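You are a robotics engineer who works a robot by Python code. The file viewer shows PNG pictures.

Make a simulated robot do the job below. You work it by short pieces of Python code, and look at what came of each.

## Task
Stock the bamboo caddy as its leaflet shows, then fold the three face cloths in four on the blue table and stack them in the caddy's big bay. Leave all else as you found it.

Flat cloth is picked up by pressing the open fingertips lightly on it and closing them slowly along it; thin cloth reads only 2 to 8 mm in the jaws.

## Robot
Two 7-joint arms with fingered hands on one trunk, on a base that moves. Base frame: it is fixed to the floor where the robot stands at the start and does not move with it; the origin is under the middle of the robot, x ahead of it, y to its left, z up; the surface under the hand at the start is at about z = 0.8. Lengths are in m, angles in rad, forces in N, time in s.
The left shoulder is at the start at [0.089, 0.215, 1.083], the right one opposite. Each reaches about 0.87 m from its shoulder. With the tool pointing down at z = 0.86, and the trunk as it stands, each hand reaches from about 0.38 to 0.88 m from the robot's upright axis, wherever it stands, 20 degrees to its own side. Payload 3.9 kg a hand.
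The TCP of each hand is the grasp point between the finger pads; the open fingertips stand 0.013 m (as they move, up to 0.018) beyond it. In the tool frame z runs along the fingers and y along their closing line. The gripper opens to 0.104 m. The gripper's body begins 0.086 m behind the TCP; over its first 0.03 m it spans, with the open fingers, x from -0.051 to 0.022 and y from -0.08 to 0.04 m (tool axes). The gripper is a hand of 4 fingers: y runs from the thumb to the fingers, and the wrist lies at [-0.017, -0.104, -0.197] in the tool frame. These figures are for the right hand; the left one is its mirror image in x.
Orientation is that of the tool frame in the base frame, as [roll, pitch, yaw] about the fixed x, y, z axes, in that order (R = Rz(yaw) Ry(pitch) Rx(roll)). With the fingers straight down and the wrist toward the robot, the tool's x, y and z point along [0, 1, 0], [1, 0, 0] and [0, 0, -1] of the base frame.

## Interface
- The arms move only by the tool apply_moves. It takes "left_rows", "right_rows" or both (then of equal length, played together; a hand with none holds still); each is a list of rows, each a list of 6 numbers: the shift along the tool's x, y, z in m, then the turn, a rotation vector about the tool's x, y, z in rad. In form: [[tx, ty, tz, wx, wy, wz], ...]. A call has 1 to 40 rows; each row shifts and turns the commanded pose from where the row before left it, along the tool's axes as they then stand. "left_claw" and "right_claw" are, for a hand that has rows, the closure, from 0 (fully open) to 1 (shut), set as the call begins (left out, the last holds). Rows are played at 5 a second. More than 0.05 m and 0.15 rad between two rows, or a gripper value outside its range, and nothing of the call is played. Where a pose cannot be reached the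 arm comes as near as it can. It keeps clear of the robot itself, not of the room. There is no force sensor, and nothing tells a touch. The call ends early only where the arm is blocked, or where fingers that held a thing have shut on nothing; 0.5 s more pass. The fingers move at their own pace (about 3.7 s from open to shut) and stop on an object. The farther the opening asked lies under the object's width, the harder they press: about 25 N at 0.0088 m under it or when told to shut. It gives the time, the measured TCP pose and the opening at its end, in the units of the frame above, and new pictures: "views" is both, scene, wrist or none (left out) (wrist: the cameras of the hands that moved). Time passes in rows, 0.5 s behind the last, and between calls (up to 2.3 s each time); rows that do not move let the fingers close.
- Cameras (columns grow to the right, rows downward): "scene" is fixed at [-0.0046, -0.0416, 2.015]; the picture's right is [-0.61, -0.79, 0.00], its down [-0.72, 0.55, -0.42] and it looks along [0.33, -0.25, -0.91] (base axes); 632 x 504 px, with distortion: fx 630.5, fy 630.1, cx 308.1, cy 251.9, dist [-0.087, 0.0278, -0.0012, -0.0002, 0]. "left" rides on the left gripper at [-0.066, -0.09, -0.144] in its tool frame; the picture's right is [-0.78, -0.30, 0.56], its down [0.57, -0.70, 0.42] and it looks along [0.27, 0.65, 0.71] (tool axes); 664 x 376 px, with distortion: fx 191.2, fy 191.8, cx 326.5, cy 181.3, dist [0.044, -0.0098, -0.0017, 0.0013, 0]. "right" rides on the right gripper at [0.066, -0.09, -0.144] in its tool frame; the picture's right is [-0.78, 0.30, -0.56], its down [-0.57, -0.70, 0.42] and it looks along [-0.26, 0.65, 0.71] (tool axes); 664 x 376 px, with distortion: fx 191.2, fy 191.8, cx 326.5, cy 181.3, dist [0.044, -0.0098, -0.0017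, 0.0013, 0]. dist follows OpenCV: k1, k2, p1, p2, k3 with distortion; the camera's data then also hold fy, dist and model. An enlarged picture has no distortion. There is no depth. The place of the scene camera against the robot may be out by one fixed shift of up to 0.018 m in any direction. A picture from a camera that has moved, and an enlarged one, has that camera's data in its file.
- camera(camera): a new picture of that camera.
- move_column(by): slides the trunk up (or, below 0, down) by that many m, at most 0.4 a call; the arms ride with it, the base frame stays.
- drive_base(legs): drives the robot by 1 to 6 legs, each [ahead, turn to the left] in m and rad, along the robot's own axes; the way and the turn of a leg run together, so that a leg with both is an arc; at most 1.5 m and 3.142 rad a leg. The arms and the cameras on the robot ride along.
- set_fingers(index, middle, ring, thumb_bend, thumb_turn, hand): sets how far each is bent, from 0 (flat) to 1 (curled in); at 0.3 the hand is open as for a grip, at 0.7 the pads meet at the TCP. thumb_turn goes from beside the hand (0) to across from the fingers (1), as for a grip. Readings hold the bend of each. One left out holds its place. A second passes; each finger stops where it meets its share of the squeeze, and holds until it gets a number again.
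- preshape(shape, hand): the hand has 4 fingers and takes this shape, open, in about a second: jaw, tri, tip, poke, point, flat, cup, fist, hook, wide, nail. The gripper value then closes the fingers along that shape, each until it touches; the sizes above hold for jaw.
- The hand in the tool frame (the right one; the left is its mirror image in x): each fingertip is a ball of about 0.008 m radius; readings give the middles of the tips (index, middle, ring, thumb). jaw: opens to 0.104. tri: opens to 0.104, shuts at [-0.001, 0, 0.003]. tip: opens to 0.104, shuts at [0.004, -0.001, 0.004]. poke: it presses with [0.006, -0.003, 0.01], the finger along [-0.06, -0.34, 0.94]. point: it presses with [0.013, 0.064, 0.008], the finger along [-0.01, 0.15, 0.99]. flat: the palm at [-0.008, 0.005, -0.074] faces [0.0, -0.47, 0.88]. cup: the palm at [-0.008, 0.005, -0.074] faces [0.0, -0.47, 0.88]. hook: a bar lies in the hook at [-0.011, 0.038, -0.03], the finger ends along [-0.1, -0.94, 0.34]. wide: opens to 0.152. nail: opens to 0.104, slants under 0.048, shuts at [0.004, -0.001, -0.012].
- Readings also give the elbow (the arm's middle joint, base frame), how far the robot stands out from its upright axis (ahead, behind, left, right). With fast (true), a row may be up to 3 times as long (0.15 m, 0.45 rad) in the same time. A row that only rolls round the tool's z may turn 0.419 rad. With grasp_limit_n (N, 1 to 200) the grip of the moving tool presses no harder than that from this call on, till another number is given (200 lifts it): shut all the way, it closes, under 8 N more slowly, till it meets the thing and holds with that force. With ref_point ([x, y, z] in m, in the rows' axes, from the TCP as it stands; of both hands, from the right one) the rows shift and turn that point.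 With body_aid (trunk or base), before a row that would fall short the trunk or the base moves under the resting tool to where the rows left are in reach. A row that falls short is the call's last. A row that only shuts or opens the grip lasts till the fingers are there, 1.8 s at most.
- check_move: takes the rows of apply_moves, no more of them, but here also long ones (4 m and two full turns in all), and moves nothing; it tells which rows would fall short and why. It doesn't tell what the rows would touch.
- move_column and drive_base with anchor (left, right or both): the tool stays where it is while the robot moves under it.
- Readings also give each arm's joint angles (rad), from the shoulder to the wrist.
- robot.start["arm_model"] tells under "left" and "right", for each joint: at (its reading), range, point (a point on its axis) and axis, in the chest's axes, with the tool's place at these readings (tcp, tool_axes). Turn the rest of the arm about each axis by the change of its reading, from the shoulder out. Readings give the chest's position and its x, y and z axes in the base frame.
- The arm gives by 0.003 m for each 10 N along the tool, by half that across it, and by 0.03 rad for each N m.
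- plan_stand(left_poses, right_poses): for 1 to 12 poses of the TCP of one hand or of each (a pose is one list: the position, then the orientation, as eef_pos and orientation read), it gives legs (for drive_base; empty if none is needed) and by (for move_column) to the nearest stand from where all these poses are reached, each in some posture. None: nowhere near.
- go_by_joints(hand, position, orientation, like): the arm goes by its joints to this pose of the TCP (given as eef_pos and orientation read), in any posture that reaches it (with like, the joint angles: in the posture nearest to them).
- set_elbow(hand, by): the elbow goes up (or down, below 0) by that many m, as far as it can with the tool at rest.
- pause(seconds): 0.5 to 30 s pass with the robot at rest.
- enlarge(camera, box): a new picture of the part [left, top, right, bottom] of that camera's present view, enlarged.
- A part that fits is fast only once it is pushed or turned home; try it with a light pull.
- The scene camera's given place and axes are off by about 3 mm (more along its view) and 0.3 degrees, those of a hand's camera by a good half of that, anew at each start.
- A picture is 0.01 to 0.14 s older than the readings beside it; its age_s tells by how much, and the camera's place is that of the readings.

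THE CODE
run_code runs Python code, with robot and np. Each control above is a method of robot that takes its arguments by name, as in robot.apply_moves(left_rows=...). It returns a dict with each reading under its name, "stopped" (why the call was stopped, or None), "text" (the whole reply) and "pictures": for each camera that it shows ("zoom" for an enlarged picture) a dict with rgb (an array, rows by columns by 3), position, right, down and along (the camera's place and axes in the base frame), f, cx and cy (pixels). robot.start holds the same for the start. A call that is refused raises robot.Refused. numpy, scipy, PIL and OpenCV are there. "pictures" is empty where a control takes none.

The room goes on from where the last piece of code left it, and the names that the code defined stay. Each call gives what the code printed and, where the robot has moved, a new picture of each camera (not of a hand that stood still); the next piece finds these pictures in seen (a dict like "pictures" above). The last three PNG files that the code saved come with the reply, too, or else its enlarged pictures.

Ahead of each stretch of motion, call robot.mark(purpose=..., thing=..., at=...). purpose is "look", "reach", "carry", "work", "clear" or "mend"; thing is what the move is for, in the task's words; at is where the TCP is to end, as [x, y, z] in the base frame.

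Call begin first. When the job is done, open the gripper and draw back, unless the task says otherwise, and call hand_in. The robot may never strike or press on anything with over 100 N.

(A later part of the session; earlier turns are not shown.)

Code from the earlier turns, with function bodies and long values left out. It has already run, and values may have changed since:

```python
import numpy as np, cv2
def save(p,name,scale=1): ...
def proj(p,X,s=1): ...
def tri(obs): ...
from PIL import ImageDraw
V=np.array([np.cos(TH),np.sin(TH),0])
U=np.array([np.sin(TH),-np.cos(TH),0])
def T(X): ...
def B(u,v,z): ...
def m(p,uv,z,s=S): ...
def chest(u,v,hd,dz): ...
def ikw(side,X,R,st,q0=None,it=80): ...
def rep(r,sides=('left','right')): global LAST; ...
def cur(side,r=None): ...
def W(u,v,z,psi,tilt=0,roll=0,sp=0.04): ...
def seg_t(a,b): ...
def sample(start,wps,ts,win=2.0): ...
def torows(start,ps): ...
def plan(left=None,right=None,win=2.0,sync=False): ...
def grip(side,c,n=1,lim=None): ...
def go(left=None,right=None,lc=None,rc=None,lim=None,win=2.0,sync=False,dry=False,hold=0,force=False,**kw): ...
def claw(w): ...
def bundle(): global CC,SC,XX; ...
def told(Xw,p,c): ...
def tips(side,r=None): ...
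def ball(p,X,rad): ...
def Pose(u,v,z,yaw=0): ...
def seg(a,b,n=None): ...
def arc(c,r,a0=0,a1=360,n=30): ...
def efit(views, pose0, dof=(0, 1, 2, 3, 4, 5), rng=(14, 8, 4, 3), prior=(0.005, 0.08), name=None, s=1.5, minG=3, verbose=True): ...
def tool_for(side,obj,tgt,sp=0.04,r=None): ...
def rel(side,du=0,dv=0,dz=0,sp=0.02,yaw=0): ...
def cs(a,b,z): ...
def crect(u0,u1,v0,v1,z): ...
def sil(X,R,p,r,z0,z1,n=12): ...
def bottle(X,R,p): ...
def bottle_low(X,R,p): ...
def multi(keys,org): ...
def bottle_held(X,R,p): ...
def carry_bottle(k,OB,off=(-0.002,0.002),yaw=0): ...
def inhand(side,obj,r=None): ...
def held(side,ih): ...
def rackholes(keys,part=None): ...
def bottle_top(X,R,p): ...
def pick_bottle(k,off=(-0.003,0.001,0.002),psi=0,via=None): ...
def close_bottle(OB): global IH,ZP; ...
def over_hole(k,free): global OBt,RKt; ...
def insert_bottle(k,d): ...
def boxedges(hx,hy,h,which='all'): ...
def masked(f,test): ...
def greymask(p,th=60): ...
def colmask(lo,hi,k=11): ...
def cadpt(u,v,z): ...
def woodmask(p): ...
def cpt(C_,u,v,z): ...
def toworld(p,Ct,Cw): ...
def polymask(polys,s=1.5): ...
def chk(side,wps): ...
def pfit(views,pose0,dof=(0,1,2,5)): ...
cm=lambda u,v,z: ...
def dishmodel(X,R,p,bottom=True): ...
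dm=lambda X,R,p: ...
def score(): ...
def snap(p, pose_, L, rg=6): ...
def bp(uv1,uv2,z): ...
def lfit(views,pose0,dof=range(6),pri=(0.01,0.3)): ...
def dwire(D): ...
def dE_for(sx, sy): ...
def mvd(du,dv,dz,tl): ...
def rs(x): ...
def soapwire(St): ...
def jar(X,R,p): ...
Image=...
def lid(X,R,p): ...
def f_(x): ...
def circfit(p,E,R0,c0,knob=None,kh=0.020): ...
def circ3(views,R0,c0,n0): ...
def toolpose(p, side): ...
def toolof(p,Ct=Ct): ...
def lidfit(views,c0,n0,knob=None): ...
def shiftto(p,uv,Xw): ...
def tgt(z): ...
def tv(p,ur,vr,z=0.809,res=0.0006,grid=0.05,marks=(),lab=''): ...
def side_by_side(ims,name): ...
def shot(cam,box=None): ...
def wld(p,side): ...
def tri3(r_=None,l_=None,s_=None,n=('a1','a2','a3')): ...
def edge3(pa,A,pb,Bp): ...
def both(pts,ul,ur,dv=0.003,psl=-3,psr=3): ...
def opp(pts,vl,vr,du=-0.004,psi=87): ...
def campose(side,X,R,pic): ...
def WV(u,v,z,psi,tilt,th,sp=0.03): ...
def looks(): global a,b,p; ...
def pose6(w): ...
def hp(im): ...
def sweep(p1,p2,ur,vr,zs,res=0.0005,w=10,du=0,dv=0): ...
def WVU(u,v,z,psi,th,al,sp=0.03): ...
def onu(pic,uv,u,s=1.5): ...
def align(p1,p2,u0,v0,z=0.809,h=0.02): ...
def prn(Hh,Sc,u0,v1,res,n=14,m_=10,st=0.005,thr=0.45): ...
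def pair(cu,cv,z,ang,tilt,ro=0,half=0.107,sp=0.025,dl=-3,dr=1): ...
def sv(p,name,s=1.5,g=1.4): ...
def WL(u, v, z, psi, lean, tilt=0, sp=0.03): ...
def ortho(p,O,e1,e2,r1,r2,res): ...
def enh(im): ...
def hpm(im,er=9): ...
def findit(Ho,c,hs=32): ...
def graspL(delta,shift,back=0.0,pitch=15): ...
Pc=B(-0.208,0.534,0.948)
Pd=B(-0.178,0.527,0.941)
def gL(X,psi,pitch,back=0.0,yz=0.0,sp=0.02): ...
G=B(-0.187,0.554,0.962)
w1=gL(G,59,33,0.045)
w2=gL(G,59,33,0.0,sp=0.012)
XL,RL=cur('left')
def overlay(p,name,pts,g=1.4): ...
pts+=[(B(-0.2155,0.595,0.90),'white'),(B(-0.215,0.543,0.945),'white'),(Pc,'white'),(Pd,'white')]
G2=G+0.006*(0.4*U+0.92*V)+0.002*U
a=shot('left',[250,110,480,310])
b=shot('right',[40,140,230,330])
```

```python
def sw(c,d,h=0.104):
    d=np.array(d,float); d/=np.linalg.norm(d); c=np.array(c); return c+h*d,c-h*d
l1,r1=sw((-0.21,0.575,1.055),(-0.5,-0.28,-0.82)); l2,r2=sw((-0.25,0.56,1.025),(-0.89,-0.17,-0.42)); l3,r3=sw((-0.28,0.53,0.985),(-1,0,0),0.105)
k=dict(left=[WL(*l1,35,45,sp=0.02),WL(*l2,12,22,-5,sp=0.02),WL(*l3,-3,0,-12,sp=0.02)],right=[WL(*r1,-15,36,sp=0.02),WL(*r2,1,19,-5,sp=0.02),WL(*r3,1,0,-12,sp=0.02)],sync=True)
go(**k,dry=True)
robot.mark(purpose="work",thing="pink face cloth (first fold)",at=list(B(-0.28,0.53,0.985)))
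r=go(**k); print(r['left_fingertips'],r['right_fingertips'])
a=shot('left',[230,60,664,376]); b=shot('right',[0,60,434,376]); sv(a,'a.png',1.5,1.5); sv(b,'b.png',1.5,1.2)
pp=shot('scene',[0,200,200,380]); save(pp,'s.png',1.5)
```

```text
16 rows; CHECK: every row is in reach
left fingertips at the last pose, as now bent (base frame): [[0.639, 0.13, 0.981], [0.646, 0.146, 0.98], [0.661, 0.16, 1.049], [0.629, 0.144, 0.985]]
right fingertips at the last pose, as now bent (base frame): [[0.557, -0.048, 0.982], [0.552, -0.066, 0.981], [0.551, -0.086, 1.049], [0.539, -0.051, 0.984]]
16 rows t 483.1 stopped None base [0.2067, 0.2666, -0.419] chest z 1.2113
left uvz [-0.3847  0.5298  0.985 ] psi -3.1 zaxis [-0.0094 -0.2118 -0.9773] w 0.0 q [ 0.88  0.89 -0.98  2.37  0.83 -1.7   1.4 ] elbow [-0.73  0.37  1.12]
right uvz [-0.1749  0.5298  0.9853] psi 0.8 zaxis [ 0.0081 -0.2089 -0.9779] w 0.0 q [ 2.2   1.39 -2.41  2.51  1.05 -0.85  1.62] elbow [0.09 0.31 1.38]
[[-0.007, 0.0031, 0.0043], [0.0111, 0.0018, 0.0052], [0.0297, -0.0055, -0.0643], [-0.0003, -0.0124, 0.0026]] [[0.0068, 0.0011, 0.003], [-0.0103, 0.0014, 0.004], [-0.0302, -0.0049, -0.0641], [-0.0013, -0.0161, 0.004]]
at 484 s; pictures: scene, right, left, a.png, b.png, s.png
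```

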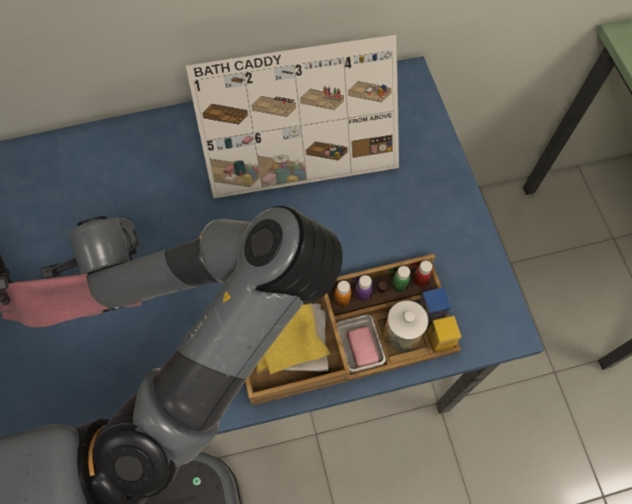

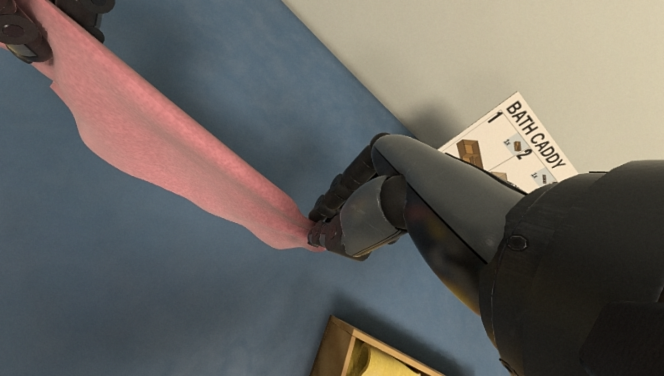

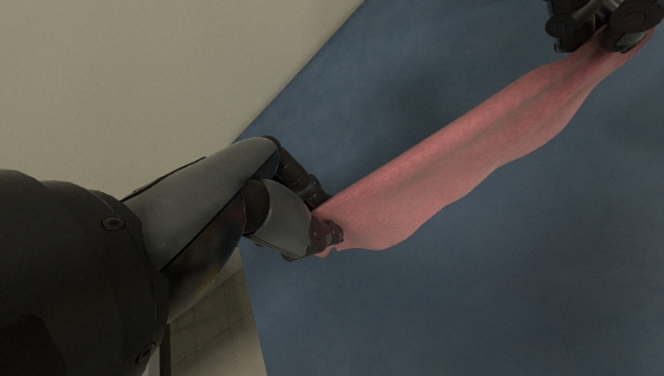

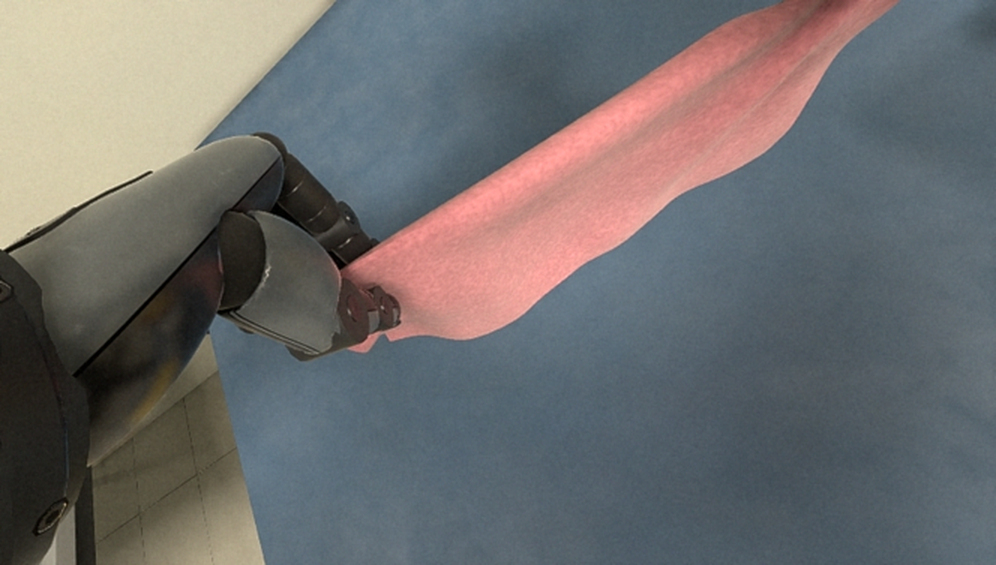

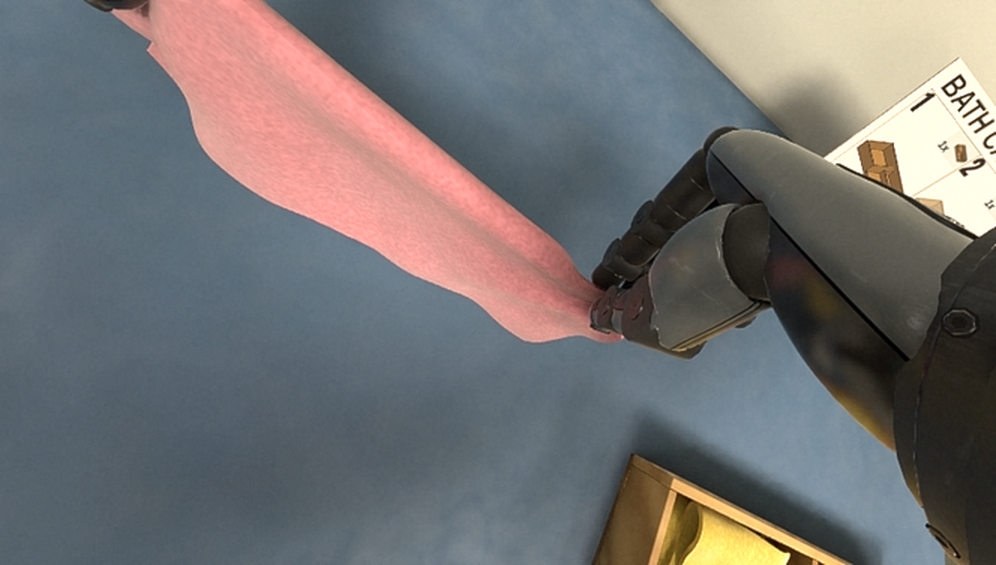

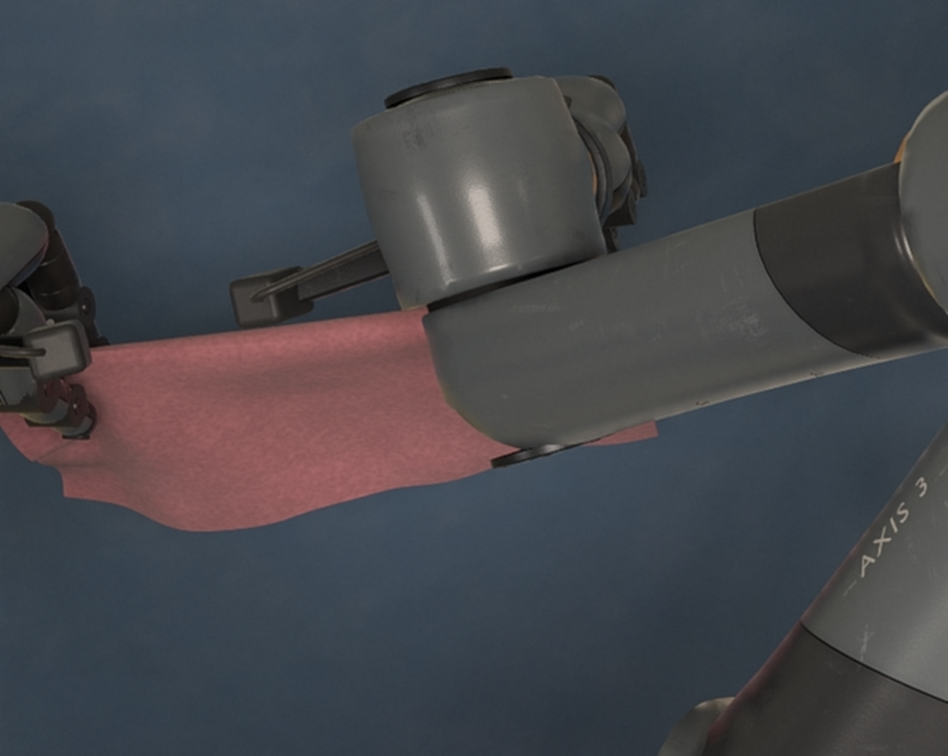

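```python
aw=wld(a,'left'); bw=wld(b,'right')
X,e=tri([(aw,(388,338),1.5),(bw,(148,48),1.5),(pp,(65,496),1.5)]); print('near-left low',T(X),e)
k=both([(0.505,0.962,-42,0.022)],-0.385,-0.175,dv=-0.003,psl=-3,psr=1)
go(**k,dry=True)
r=go(**k); print(r['left_fingertips'],r['right_fingertips'])
a=shot('left',[230,0,664,330]); b=shot('right',[0,0,434,330]); sv(a,'a.png',1.5,1.5); sv(b,'b.png',1.5,1.2)
pp=shot('scene',[0,200,200,380]); save(pp,'s.png',1.5)
```

```text
near-left low [-0.4314  0.5265  0.8931] [0.0031, 0.003, 0.0017]
6 rows; CHECK: every row is in reach
left fingertips at the last pose, as now bent (base frame): [[0.614, 0.141, 0.957], [0.621, 0.158, 0.957], [0.666, 0.156, 1.013], [0.608, 0.152, 0.968]]
right fingertips at the last pose, as now bent (base frame): [[0.531, -0.037, 0.959], [0.524, -0.053, 0.958], [0.554, -0.087, 1.012], [0.516, -0.039, 0.969]]
6 rows t 485.5 stopped None base [0.2067, 0.2666, -0.419] chest z 1.2115
left uvz [-0.385   0.5055  0.9624] psi -2.9 zaxis [-0.0386 -0.6632 -0.7474] w 0.0 q [ 1.01  0.82 -0.99  2.08  1.4  -1.76  1.32] elbow [-0.71  0.4   1.14]
right uvz [-0.1753  0.5016  0.9618] psi 1.4 zaxis [ 0.0042 -0.6688 -0.7434] w 0.0 q [ 2.01  1.2  -2.13  2.2   1.9  -1.    1.07] elbow [0.06 0.36 1.37]
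[[-0.007, 0.0031, 0.0043], [0.0108, 0.0016, 0.0042], [0.0297, -0.0055, -0.0643], [-0.0003, -0.0124, 0.0026]] [[0.0072, 0.0001, 0.0033], [-0.0107, -0.0004, 0.0037], [-0.0302, -0.0049, -0.0641], [-0.0013, -0.0161, 0.004]]
at 486 s; pictures: scene, right, left, a.png, b.png, s.png
```

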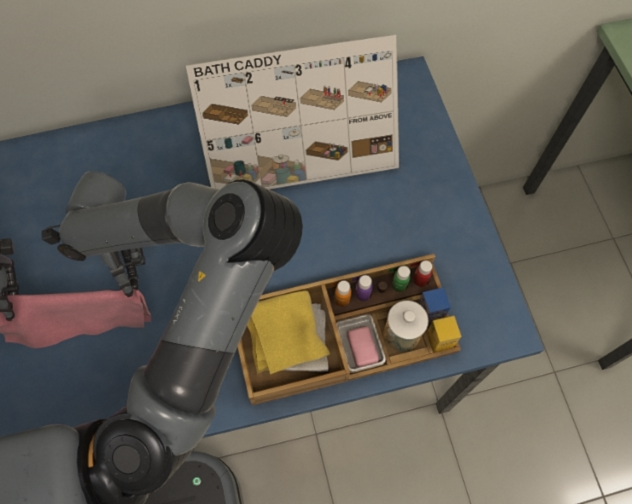

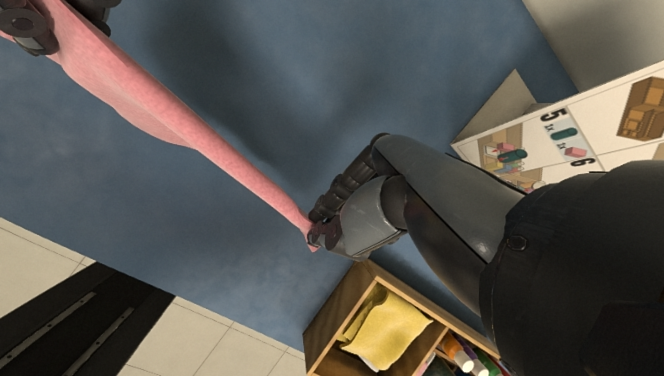

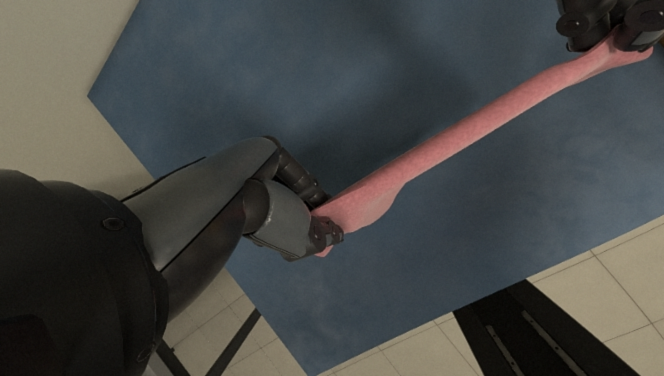

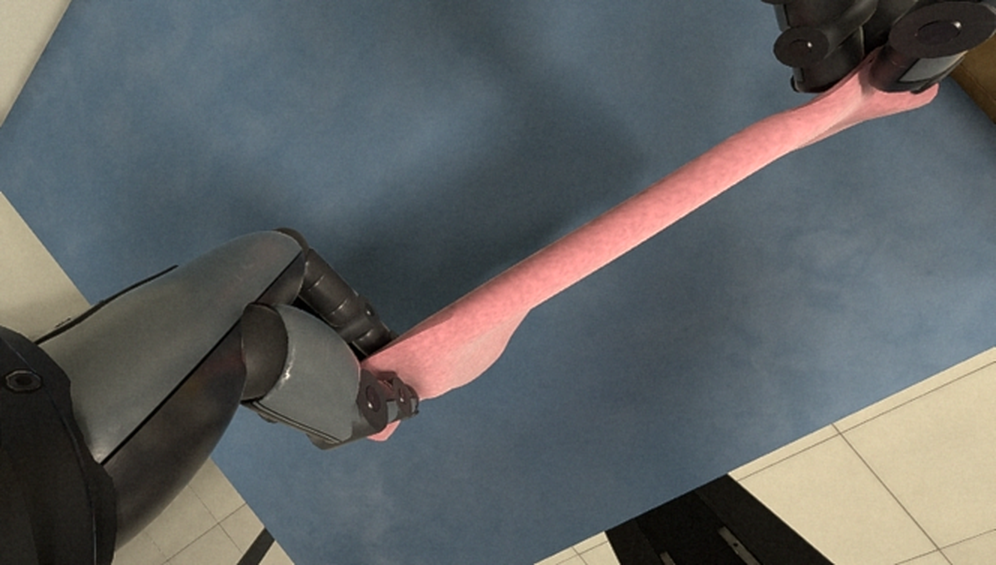

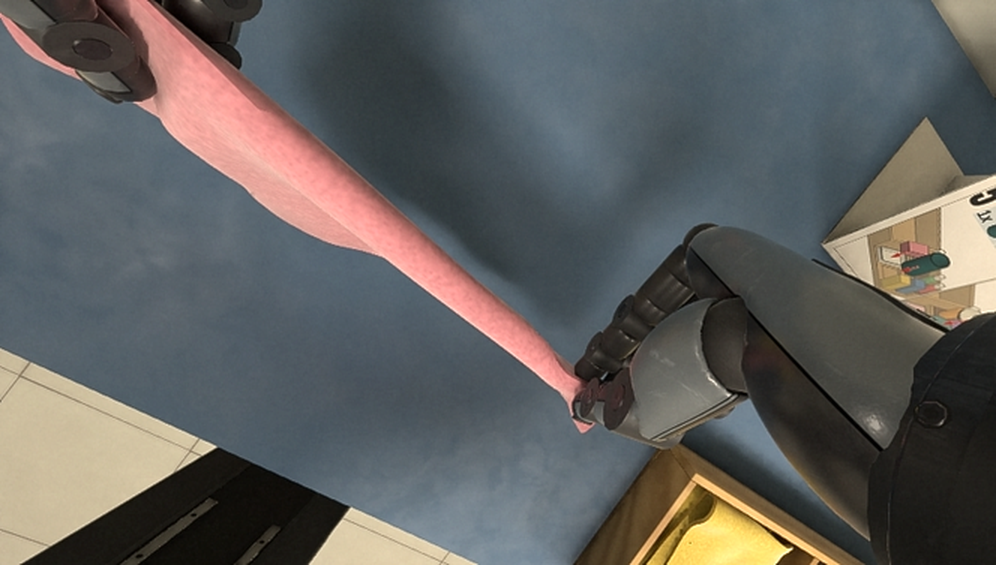

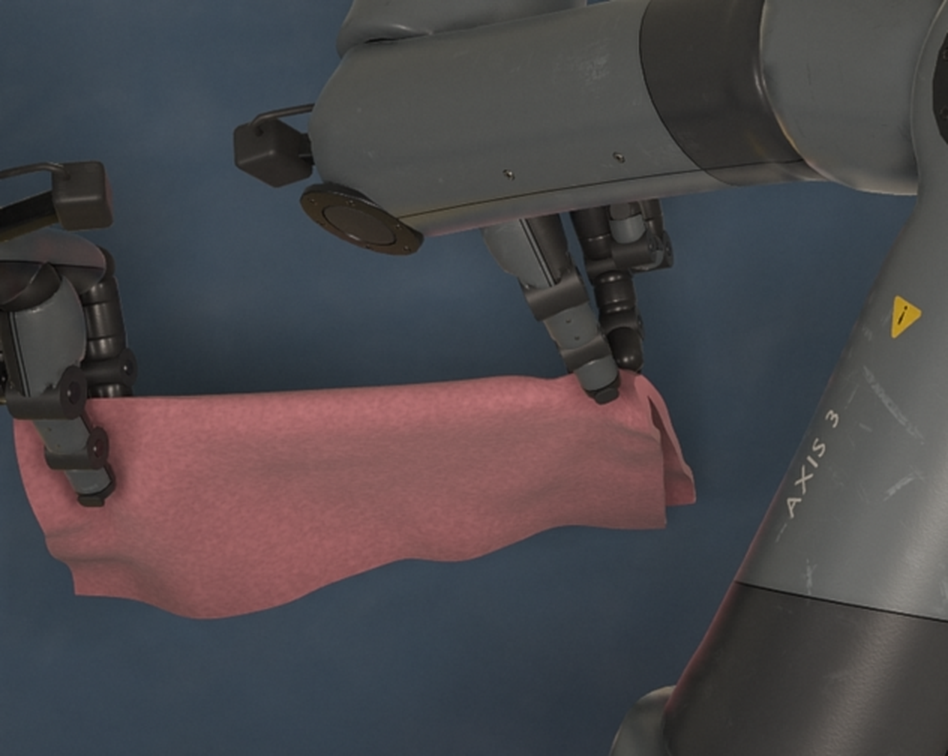

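```python
pts=[(0.528,0.932,-42,0.02,-0.002,-0.014),(0.565,0.913,-42,0.02,-0.005,-0.013),(0.622,0.873,-36,0.022,-0.010,-0.008),(0.67,0.832,-24,0.016,-0.013,0.0)]
k=dict(left=[W(-0.385,v+dvl,z+dzl,-3,t,sp=s) for v,z,t,s,dvl,dzl in pts],right=[W(-0.175,v-0.003,z,1,t,sp=s) for v,z,t,s,dvl,dzl in pts],sync=True)
robot.mark(purpose="work",thing="pink face cloth (first fold)",at=list(B(-0.28,0.665,0.832)))
r=go(**k); print(r['left_fingertips'],r['right_fingertips'])
a=shot('left',[230,0,664,376]); b=shot('right',[0,0,434,376]); sv(a,'a.png',1.5,1.5); sv(b,'b.png',1.5,1.2)
pp=shot('scene',[0,190,200,350]); save(pp,'s.png',1.5)
```

```text
14 rows t 489.3 stopped None base [0.2067, 0.2666, -0.419] chest z 1.2116
left uvz [-0.3844  0.6564  0.8315] psi -2.8 zaxis [-0.0186 -0.4097 -0.912 ] w 0.0 q [ 0.99  0.63 -1.21  1.56  0.96 -1.32  1.08] elbow [-0.66  0.41  1.1 ]
right uvz [-0.1746  0.6667  0.8319] psi 1.2 zaxis [ 0.0155 -0.4099 -0.912 ] w 0.0 q [ 1.7   0.82 -2.2   1.66  1.54 -0.64  1.16] elbow [-0.01  0.43  1.29]
[[-0.007, 0.0031, 0.0043], [0.0108, 0.0016, 0.0042], [0.0297, -0.0055, -0.0643], [-0.0003, -0.0124, 0.0026]] [[0.0072, 0.0001, 0.0033], [-0.0107, -0.0004, 0.0037], [-0.0302, -0.0049, -0.0641], [-0.0013, -0.0161, 0.004]]
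at 489 s; pictures: scene, right, left, a.png, b.png, s.png
```

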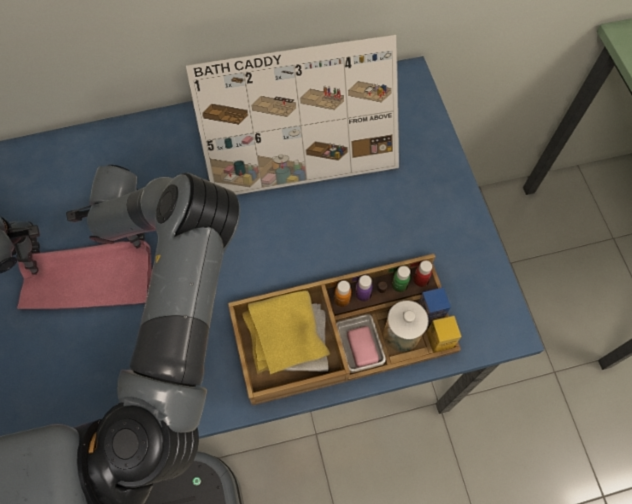

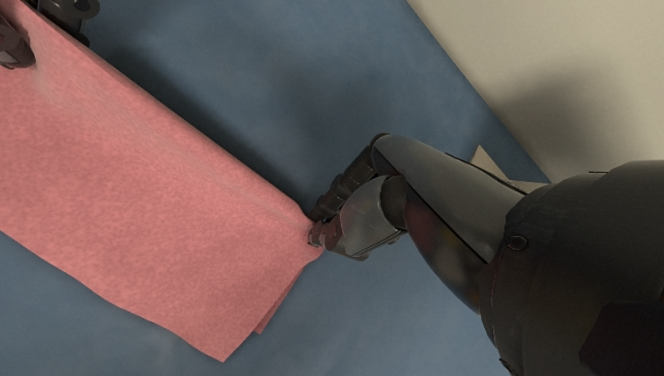

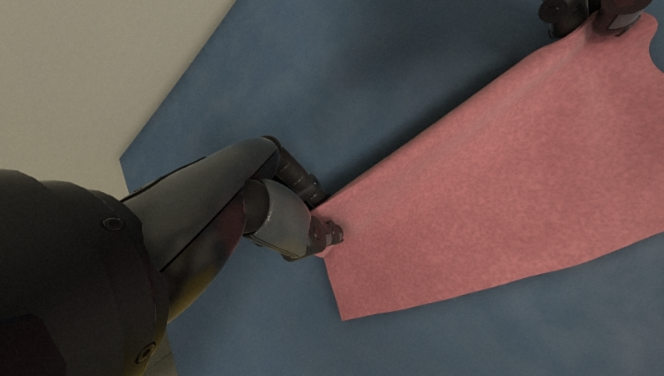

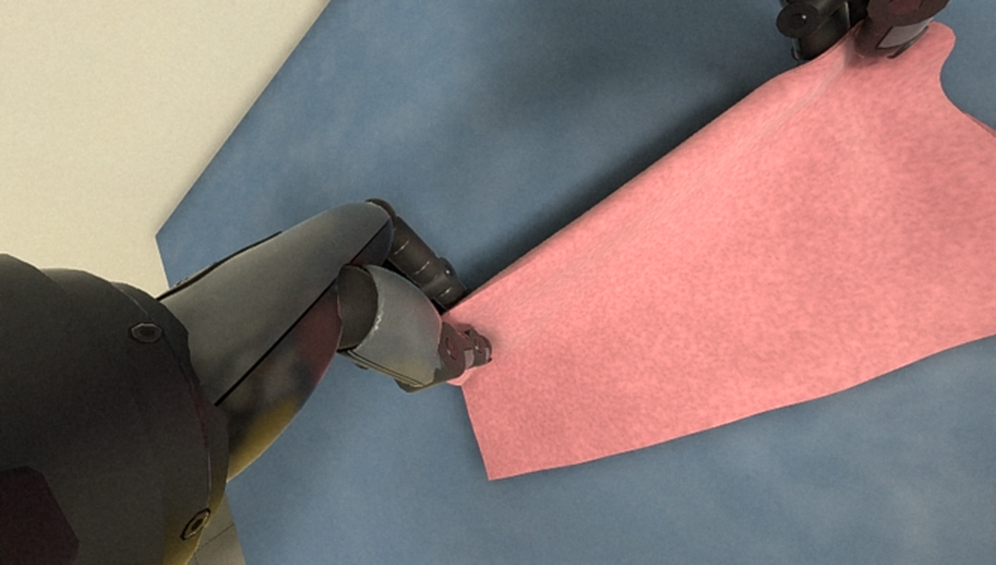

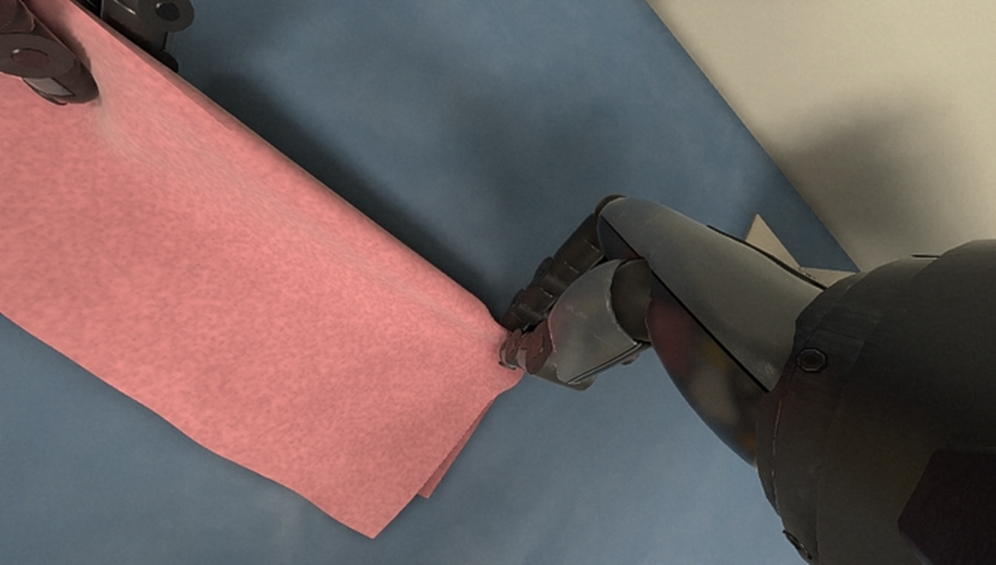

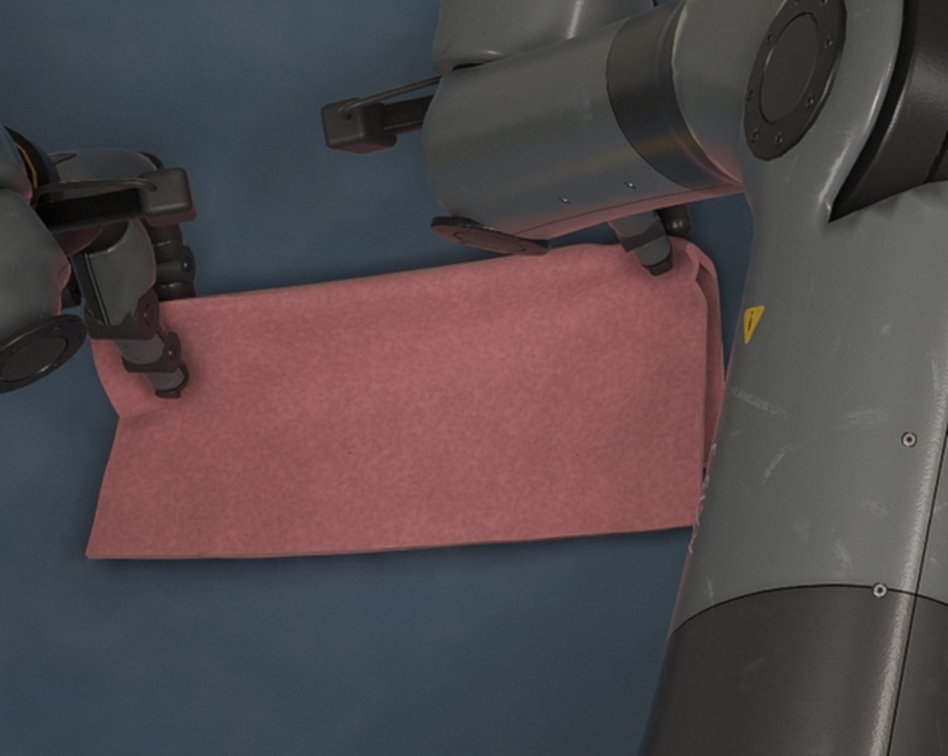

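```python
aw=wld(a,'left'); bw=wld(b,'right')
print('top R',m(bw,(373,538),0.812),'bottom R',m(bw,(428,497),0.809),'top L',m(aw,(489,479),0.812),m(pp,(87,557),0.812))
a1=shot('left',[310,170,530,335]); b1=shot('right',[100,200,320,370]); p1=shot('scene',[15,245,155,320])
aw1=wld(a1,'left'); bw1=wld(b1,'right')
def prn2(Hh,Sc,u0,v1,res,n,m_,su,sv_,thr=0.45):
    ku=int(round(su/res)); kv=int(round(sv_/res))
    print('       '+' '.join('%4.0f'%((u0+su*j)*1000) for j in range(1,n)))
    for i in range(1,m_): print('%.3f  '%(v1-sv_*i)+' '.join(('%4.0f'%((Hh[i*kv,j*ku]-0.805)*1000) if Sc[i*kv,j*ku]>thr else '   .') for j in range(1,n)))
s_,du,dv=align(p1,aw1,-0.36,0.60,z=0.815,h=0.012); print(s_,du,dv)
Hh,Sc=sweep(p1,aw1,(-0.42,-0.28),(0.55,0.65),np.arange(0.80,0.84,0.001),du=du,dv=dv,w=7); prn2(Hh,Sc,-0.42,0.65,0.0005,14,20,0.01,0.005)
s_,du,dv=align(p1,bw1,-0.21,0.60,z=0.815,h=0.012); print(s_,du,dv)
Hh,Sc=sweep(p1,bw1,(-0.29,-0.15),(0.53,0.63),np.arange(0.80,0.84,0.001),du=du,dv=dv,w=7); prn2(Hh,Sc,-0.29,0.63,0.0005,14,20,0.01,0.005)
tv(p1,(-0.45,-0.11),(0.52,0.72),z=0.813,res=0.0003,grid=0.02,lab='scene')[0].save('s.png')
```

```text
top R [-0.1717  0.5377  0.812 ] bottom R [-0.1554  0.5631  0.809 ] top L [-0.4375  0.5745  0.812 ] [-0.4337  0.5771  0.812 ]
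0.8942688 -0.0021 -0.0012
       -410 -400 -390 -380 -370 -360 -350 -340 -330 -320 -310 -300 -290
0.645     .    .    .   31   34    .   34    .   12   30    .    .    .
0.640     .    .   29   28   29   34   34   32    .   27    .    .    .
0.635     .    .   29   29   29    .   16    .    .    .   21    .    .
0.630    30   24   29   28   16    .   16   18   16   13   14   15    .
0.625    28   10   10   11   12   12   13   12   12   12   12   12   12
0.620    23   10   10   10   11   11   11   11   11   11   11   11   11
0.615    11   10   10   10   10   10   10   11   10   10   11   11   11
0.610    11   10   10   10   10   10   10   10   10   10   10   10   11
0.605    11   10   10   10   10   10   10   10   10   10   10   11   11
0.600    34   10   10   10   10   10   10   10   10   10   10   11   11
0.595    34   10   10   10   10   10   10   11   10   10   10   11   11
0.590    11   10   10   10   10   10   10   11   11   10   10   11   11
0.585    11   11   11   11   11   10   11   11   11   11   11   11   11
0.580    11   11   11   12   12   11   11   11   11   11   11   11   11
0.575    10   10   11   12   12   11   11   12   12   11   11   11   11
0.570    10   10   11   12   12   12   12   12   12   11   12   12   11
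0.565    10   10   11   11   11   11   12   12   12   12   12   12   12
0.560    27   29   11   11   11   11   11   11   11   12   12   12   12
0.555    28   29   11   11   11   10   11   11   11   12   12   12   12
0.66927636 0.0009 0.0050999999999999995
       -280 -270 -260 -250 -240 -230 -220 -210 -200 -190 -180 -170 -160
0.625     .    .    .    .   11   11   12   12   14   13   11   12   12
0.620     .    .    .    9   10   10   11   12   13   12   11   11   11
0.615     .    .    8    8    9    9   10   12   12   11   10   11   11
0.610     .    .    8    8    8    9   10   11   11   10    9   10   10
0.605     .    8    8    8    8    9   10   11   10    9    9   10   10
0.600     8    8    8    8    8    9   10   10    9    8    9   10   16
0.595     8    8    8    8    8    9   10   10    9    8   10   11   16
0.590     8    8    8    8    8    9   10   10    8    8   10   11   17
0.585     8    8    8    8    8    9   10    9    8    8   10   11   18
0.580     8    8    8    8    9    9    9    9    8    9   10   10   18
0.575     9    9    8    8    9    9    9    9    8    9   10   10   19
0.570     9    9    9    9    9    9    9    9    9    9   10   10    9
0.565    10   10    9    9    9    9    9    9    9    9   10   10   10
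0.560    10   10   10    9    9    8    8    8    8    9   10   10   10
0.555     9   10   10    9    8    8    7    8    8    8   10   10   10
0.550     8    9    9    8    7    7    7    7    7    8    8    9    .
0.545     8    9    8    7    6    5    4    5    6    7    7    5    .
0.540     8    9    8    7    6    5    4    4    4    5    5    5    .
0.535     8    9    8    7    6    5    4    4    4    4    4    5    .
at 489 s; pictures: s.png
```

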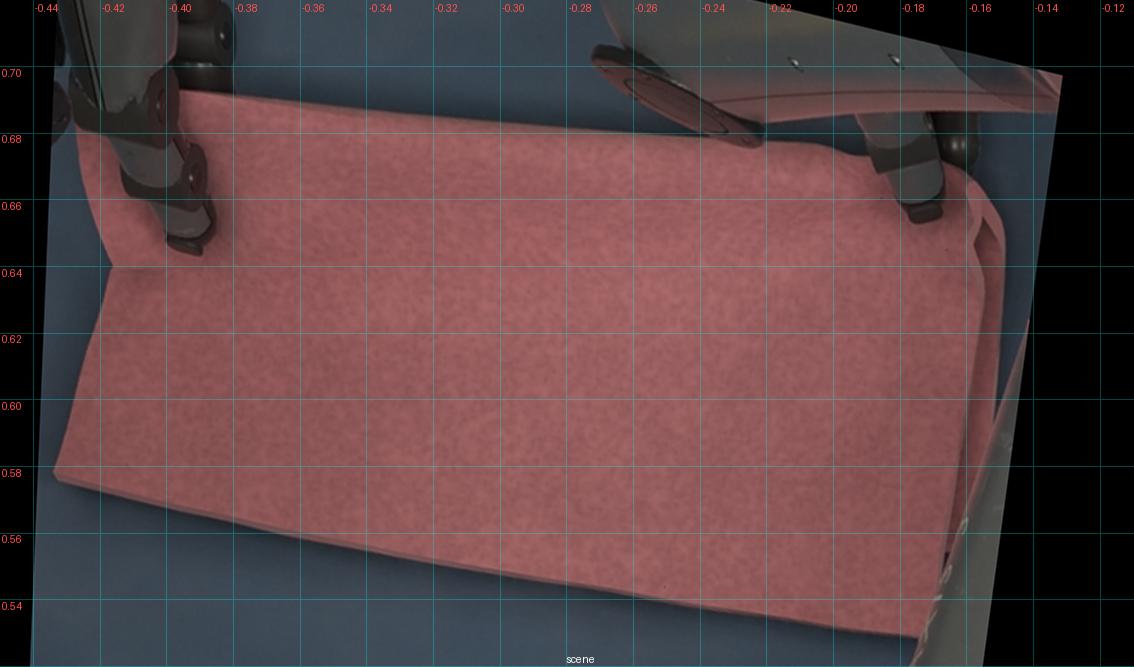

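```python
robot.mark(purpose="clear",thing="pink face cloth",at=list(B(-0.28,0.68,0.88)))
r=robot.apply_moves(left_rows=[[0.]*6]*5,right_rows=[[0.]*6]*5,left_claw=claw(0.035),right_claw=claw(0.035)); rep(r)
k=dict(left=[W(-0.385,0.676,0.873,-3,-24,sp=0.014),W(-0.36,0.685,0.905,-35,-12,sp=0.03),W(-0.30,0.675,0.895,-99,1,-4,sp=0.03)],
       right=[W(-0.175,0.684,0.868,1,-24,sp=0.014),W(-0.185,0.63,0.905,35,-12,sp=0.03),W(-0.285,0.565,0.895,81,1,-4,sp=0.03)],sync=True)
go(**k,dry=True)
robot.mark(purpose="reach",thing="pink face cloth (middle of the strip)",at=list(B(-0.29,0.62,0.817)))
r=go(**k)
a=shot('left',[230,0,664,376]); b=shot('right',[100,60,434,376]); aw=wld(a,'left'); bw=wld(b,'right')
pp=shot('scene',[0,190,200,350])
ims=[tv(q,(-0.46,-0.12),(0.50,0.74),z=0.814,res=0.0006,grid=0.02,lab=l)[0] for q,l in ((aw,'left'),(pp,'scene'),(bw,'right'))]
side_by_side(ims,'c.png')
```

```text
t 491.2 stopped None base [0.2067, 0.2666, -0.419] chest z 1.2116
left uvz [-0.3849  0.6566  0.8313] psi -2.9 zaxis [-0.0194 -0.4078 -0.9128] w 0.0356 q [ 0.99  0.63 -1.21  1.56  0.96 -1.32  1.08] elbow [-0.66  0.41  1.1 ]
right uvz [-0.1748  0.6671  0.8318] psi 1.2 zaxis [ 0.0154 -0.408  -0.9128] w 0.034 q [ 1.7   0.82 -2.2   1.66  1.54 -0.64  1.16] elbow [-0.01  0.43  1.29]
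19 rows; CHECK: every row is in reach
left fingertips at the last pose, as now bent (base frame): [[0.717, -0.015, 0.892], [0.733, -0.027, 0.891], [0.771, -0.011, 0.947], [0.753, 0.024, 0.891]]
right fingertips at the last pose, as now bent (base frame): [[0.639, 0.058, 0.891], [0.656, 0.047, 0.892], [0.65, 0.01, 0.951], [0.618, 0.009, 0.891]]
19 rows t 495.6 stopped None base [0.2067, 0.2666, -0.419] chest z 1.2115
left uvz [-0.3001  0.6743  0.8952] psi -98.9 zaxis [ 0.0076 -0.0771 -0.997 ] w 0.0356 q [ 1.13  0.46 -1.    1.19  1.74 -1.23 -0.94] elbow [-0.61  0.44  1.12]
right uvz [-0.2852  0.5649  0.895 ] psi 80.9 zaxis [-0.0046  0.0696 -0.9976] w 0.034 q [ 1.72  1.08 -2.07  2.13  1.56 -0.23 -0.16] elbow [0.05 0.4  1.31]
at 496 s; pictures: scene, right, left, c.png
```

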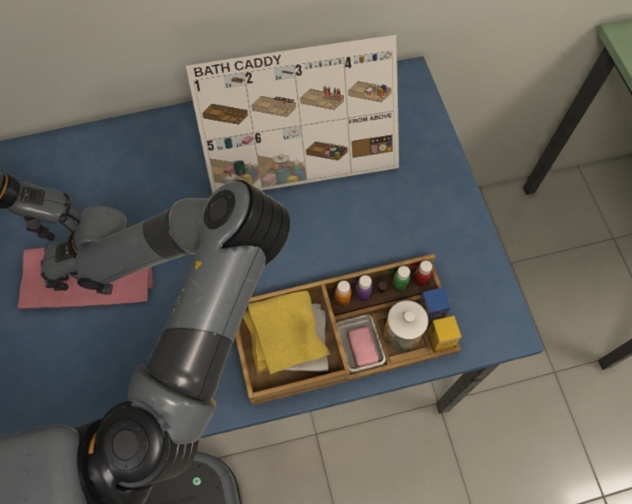

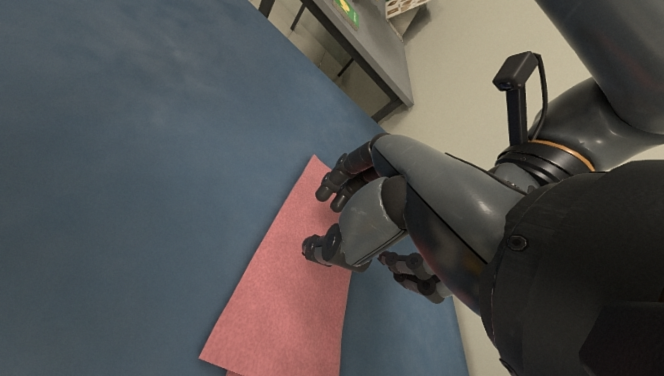

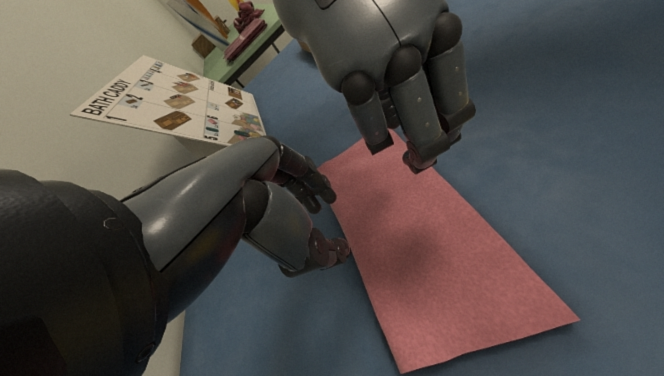

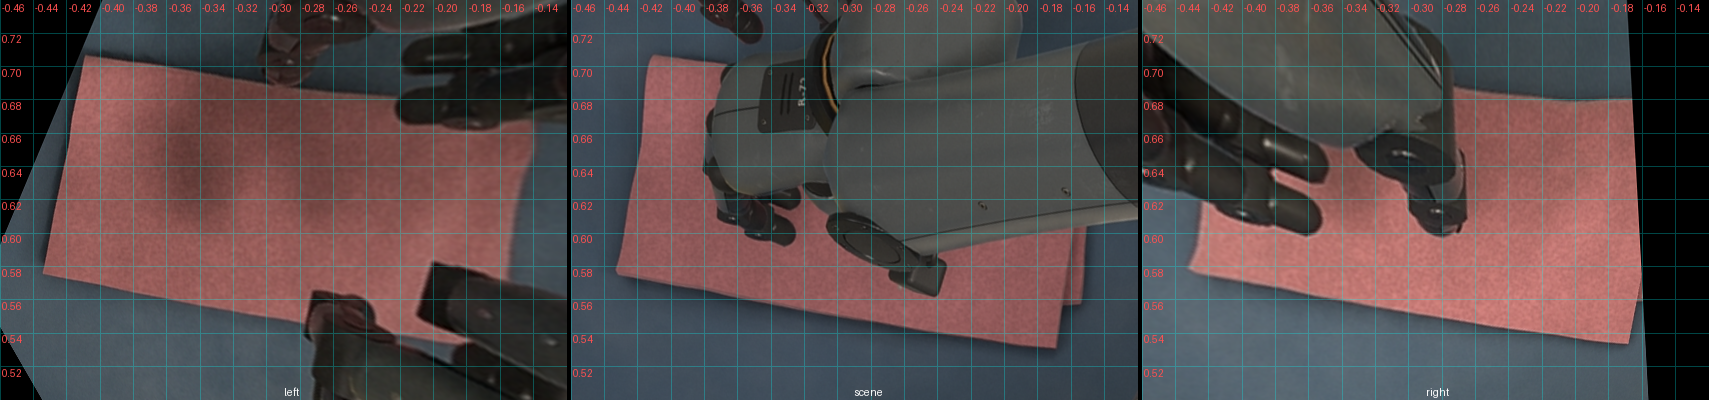

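```python
k=dict(left=[W(-0.283,0.671,0.845,-98,1,-5,sp=0.02),W(-0.282,0.670,0.8175,-98,1,-5,sp=0.008)],right=[W(-0.299,0.580,0.845,82,1,-5,sp=0.02),W(-0.300,0.582,0.8165,82,1,-5,sp=0.008)],sync=True)
k2=dict(left=[W(-0.277,0.668,0.86,-97,5,-5,sp=0.018),W(-0.25,0.655,0.91,-94,27,-5,sp=0.022),W(-0.205,0.64,0.943,-92,47,-5,sp=0.022)],right=[W(-0.294,0.580,0.86,83,-5,-5,sp=0.018),W(-0.263,0.566,0.91,86,-27,-5,sp=0.022),W(-0.214,0.5505,0.943,88,-47,-5,sp=0.022)],sync=True)
c=robot.check_move(**{s+'_rows':torows(cur(s),[(w[0],w[1]) for w in k[s]+k2[s]]) for s in ('left','right')}); print(c['text'].split('\n')[0])
r=go(**k,lc=claw(0.05),rc=claw(0.05))
a=shot('left',[250,60,560,330]); b=shot('right',[200,110,460,330]); sv(a,'a.png',1.2,1.5); sv(b,'b.png',1.2,1.2)
```

```text
every row is in reach
9 rows t 497.8 stopped None base [0.2067, 0.2666, -0.419] chest z 1.2117
left uvz [-0.2815  0.6707  0.8195] psi -98.0 zaxis [ 0.0076 -0.0858 -0.9963] w 0.0492 q [ 1.08  0.3  -1.03  0.98  1.69 -1.16 -1.06] elbow [-0.57  0.43  1.1 ]
right uvz [-0.3001  0.582   0.8175] psi 82.0 zaxis [-0.0101  0.0892 -0.996 ] w 0.0484 q [ 1.47  0.93 -2.    1.93  1.32 -0.18 -0.07] elbow [0.04 0.42 1.24]
at 498 s; pictures: scene, right, left, a.png, b.png
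```

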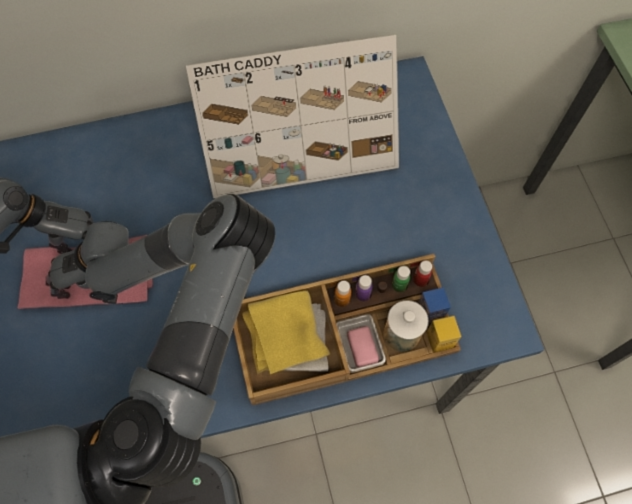

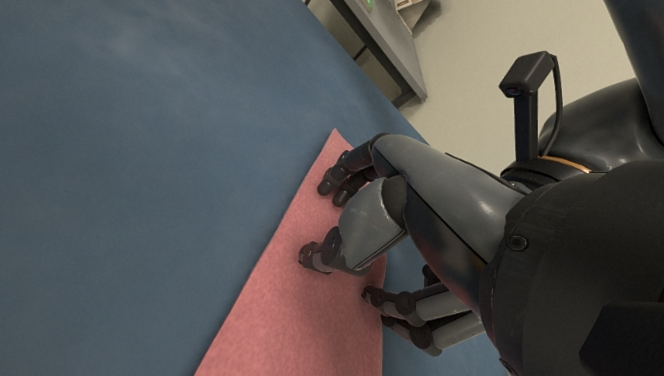

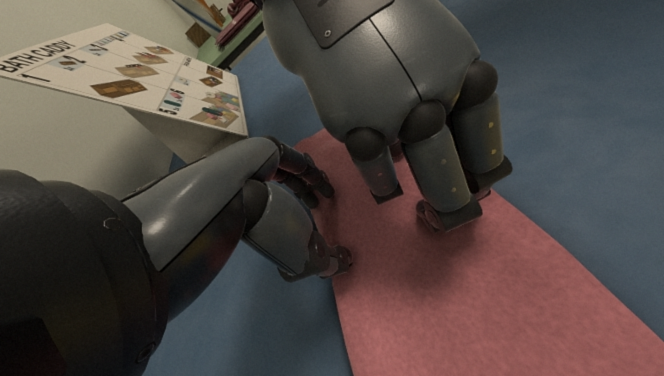

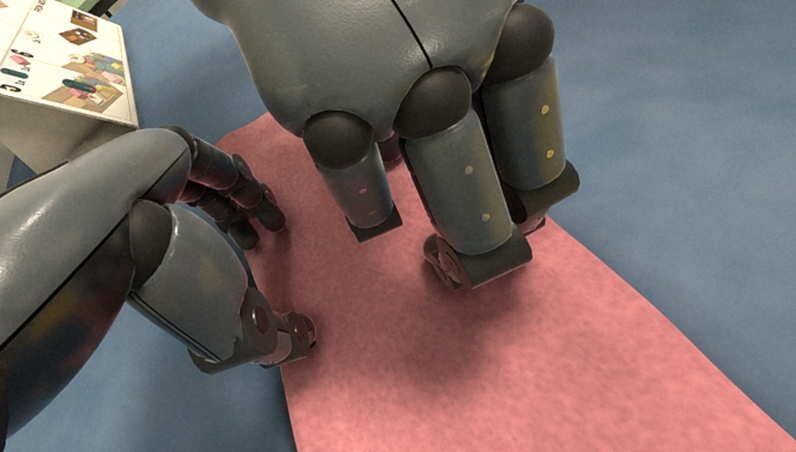

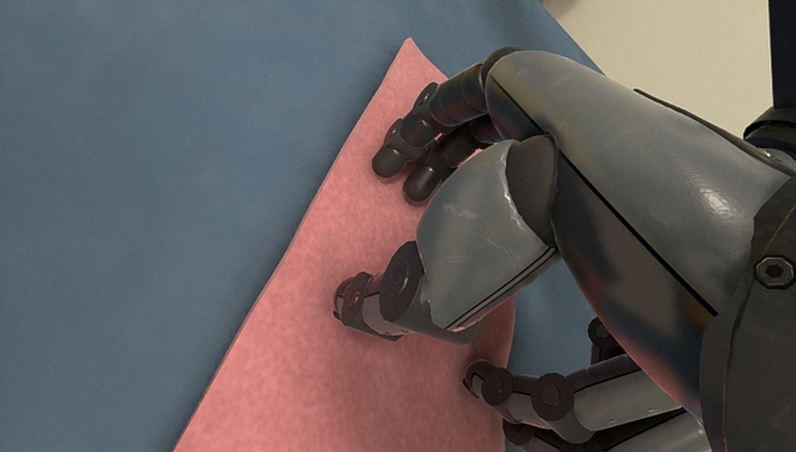

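```python
robot.mark(purpose="work",thing="pink face cloth (second fold)",at=list(B(-0.21,0.595,0.943)))
r=robot.apply_moves(left_rows=[[0.]*6]*10,right_rows=[[0.]*6]*10,left_claw=1.0,right_claw=1.0); rep(r); print(r['left_fingertips'],r['right_fingertips'])
def gap(r,s):
    t=np.array(r[s+'_fingertips']); return round(float((t[0,1]+t[1,1])/2-t[3,1]),4)
print(gap(r,'left'),gap(r,'right'))
if gap(r,'left')>0.014 and gap(r,'right')>0.014:
    r=go(**k2,sync=True) if 'sync' not in k2 else go(**k2); print(gap(r,'left'),gap(r,'right'),r['left_fingertips'],r['right_fingertips'])
a=shot('left',[280,130,560,370]); b=shot('right',[230,150,450,300]); sv(a,'a.png',1.5,1.6); sv(b,'b.png',1.5,1.2)
```

```text
t 501.9 stopped None base [0.2067, 0.2666, -0.419] chest z 1.2117
left uvz [-0.2817  0.6698  0.8198] psi -98.0 zaxis [ 0.0076 -0.0858 -0.9963] w 0.0 q [ 1.08  0.3  -1.03  0.98  1.69 -1.16 -1.05] elbow [-0.57  0.43  1.1 ]
right uvz [-0.3     0.5824  0.8185] psi 82.0 zaxis [-0.0098  0.0912 -0.9958] w 0.0 q [ 1.48  0.93 -2.    1.93  1.33 -0.18 -0.07] elbow [0.04 0.42 1.24]
[[-0.0071, 0.0048, 0.0058], [0.0107, 0.0078, 0.0041], [0.0302, -0.0044, -0.064], [0.0012, -0.0127, 0.0049]] [[0.0072, 0.004, 0.005], [-0.011, 0.0027, 0.0048], [-0.0295, -0.0045, -0.0644], [-0.0005, -0.0153, 0.0042]]
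0.019 0.0186
10 rows t 504.3 stopped None base [0.2067, 0.2666, -0.419] chest z 1.2109
left uvz [-0.2047  0.6404  0.9409] psi -92.2 zaxis [ 0.7219 -0.1171 -0.682 ] w 0.0 q [ 0.79  0.33 -0.62  1.24  2.09 -1.05 -1.3 ] elbow [-0.6   0.39  1.04]
right uvz [-0.2133  0.5512  0.9416] psi 88.4 zaxis [ 0.7326  0.0619 -0.6778] w 0.0 q [ 1.99  0.8  -2.06  2.06  1.73 -1.03 -0.14] elbow [-0.04  0.42  1.36]
0.0181 0.018 [[-0.007, 0.0064, 0.005], [0.0108, 0.0091, 0.0055], [0.0302, -0.0044, -0.064], [0.0013, -0.0103, 0.0036]] [[0.0059, 0.0027, 0.0039], [-0.011, 0.0014, 0.0044], [-0.0295, -0.0045, -0.0644], [-0.0009, -0.0159, 0.0035]]
at 504 s; pictures: scene, right, left, a.png, b.png
```

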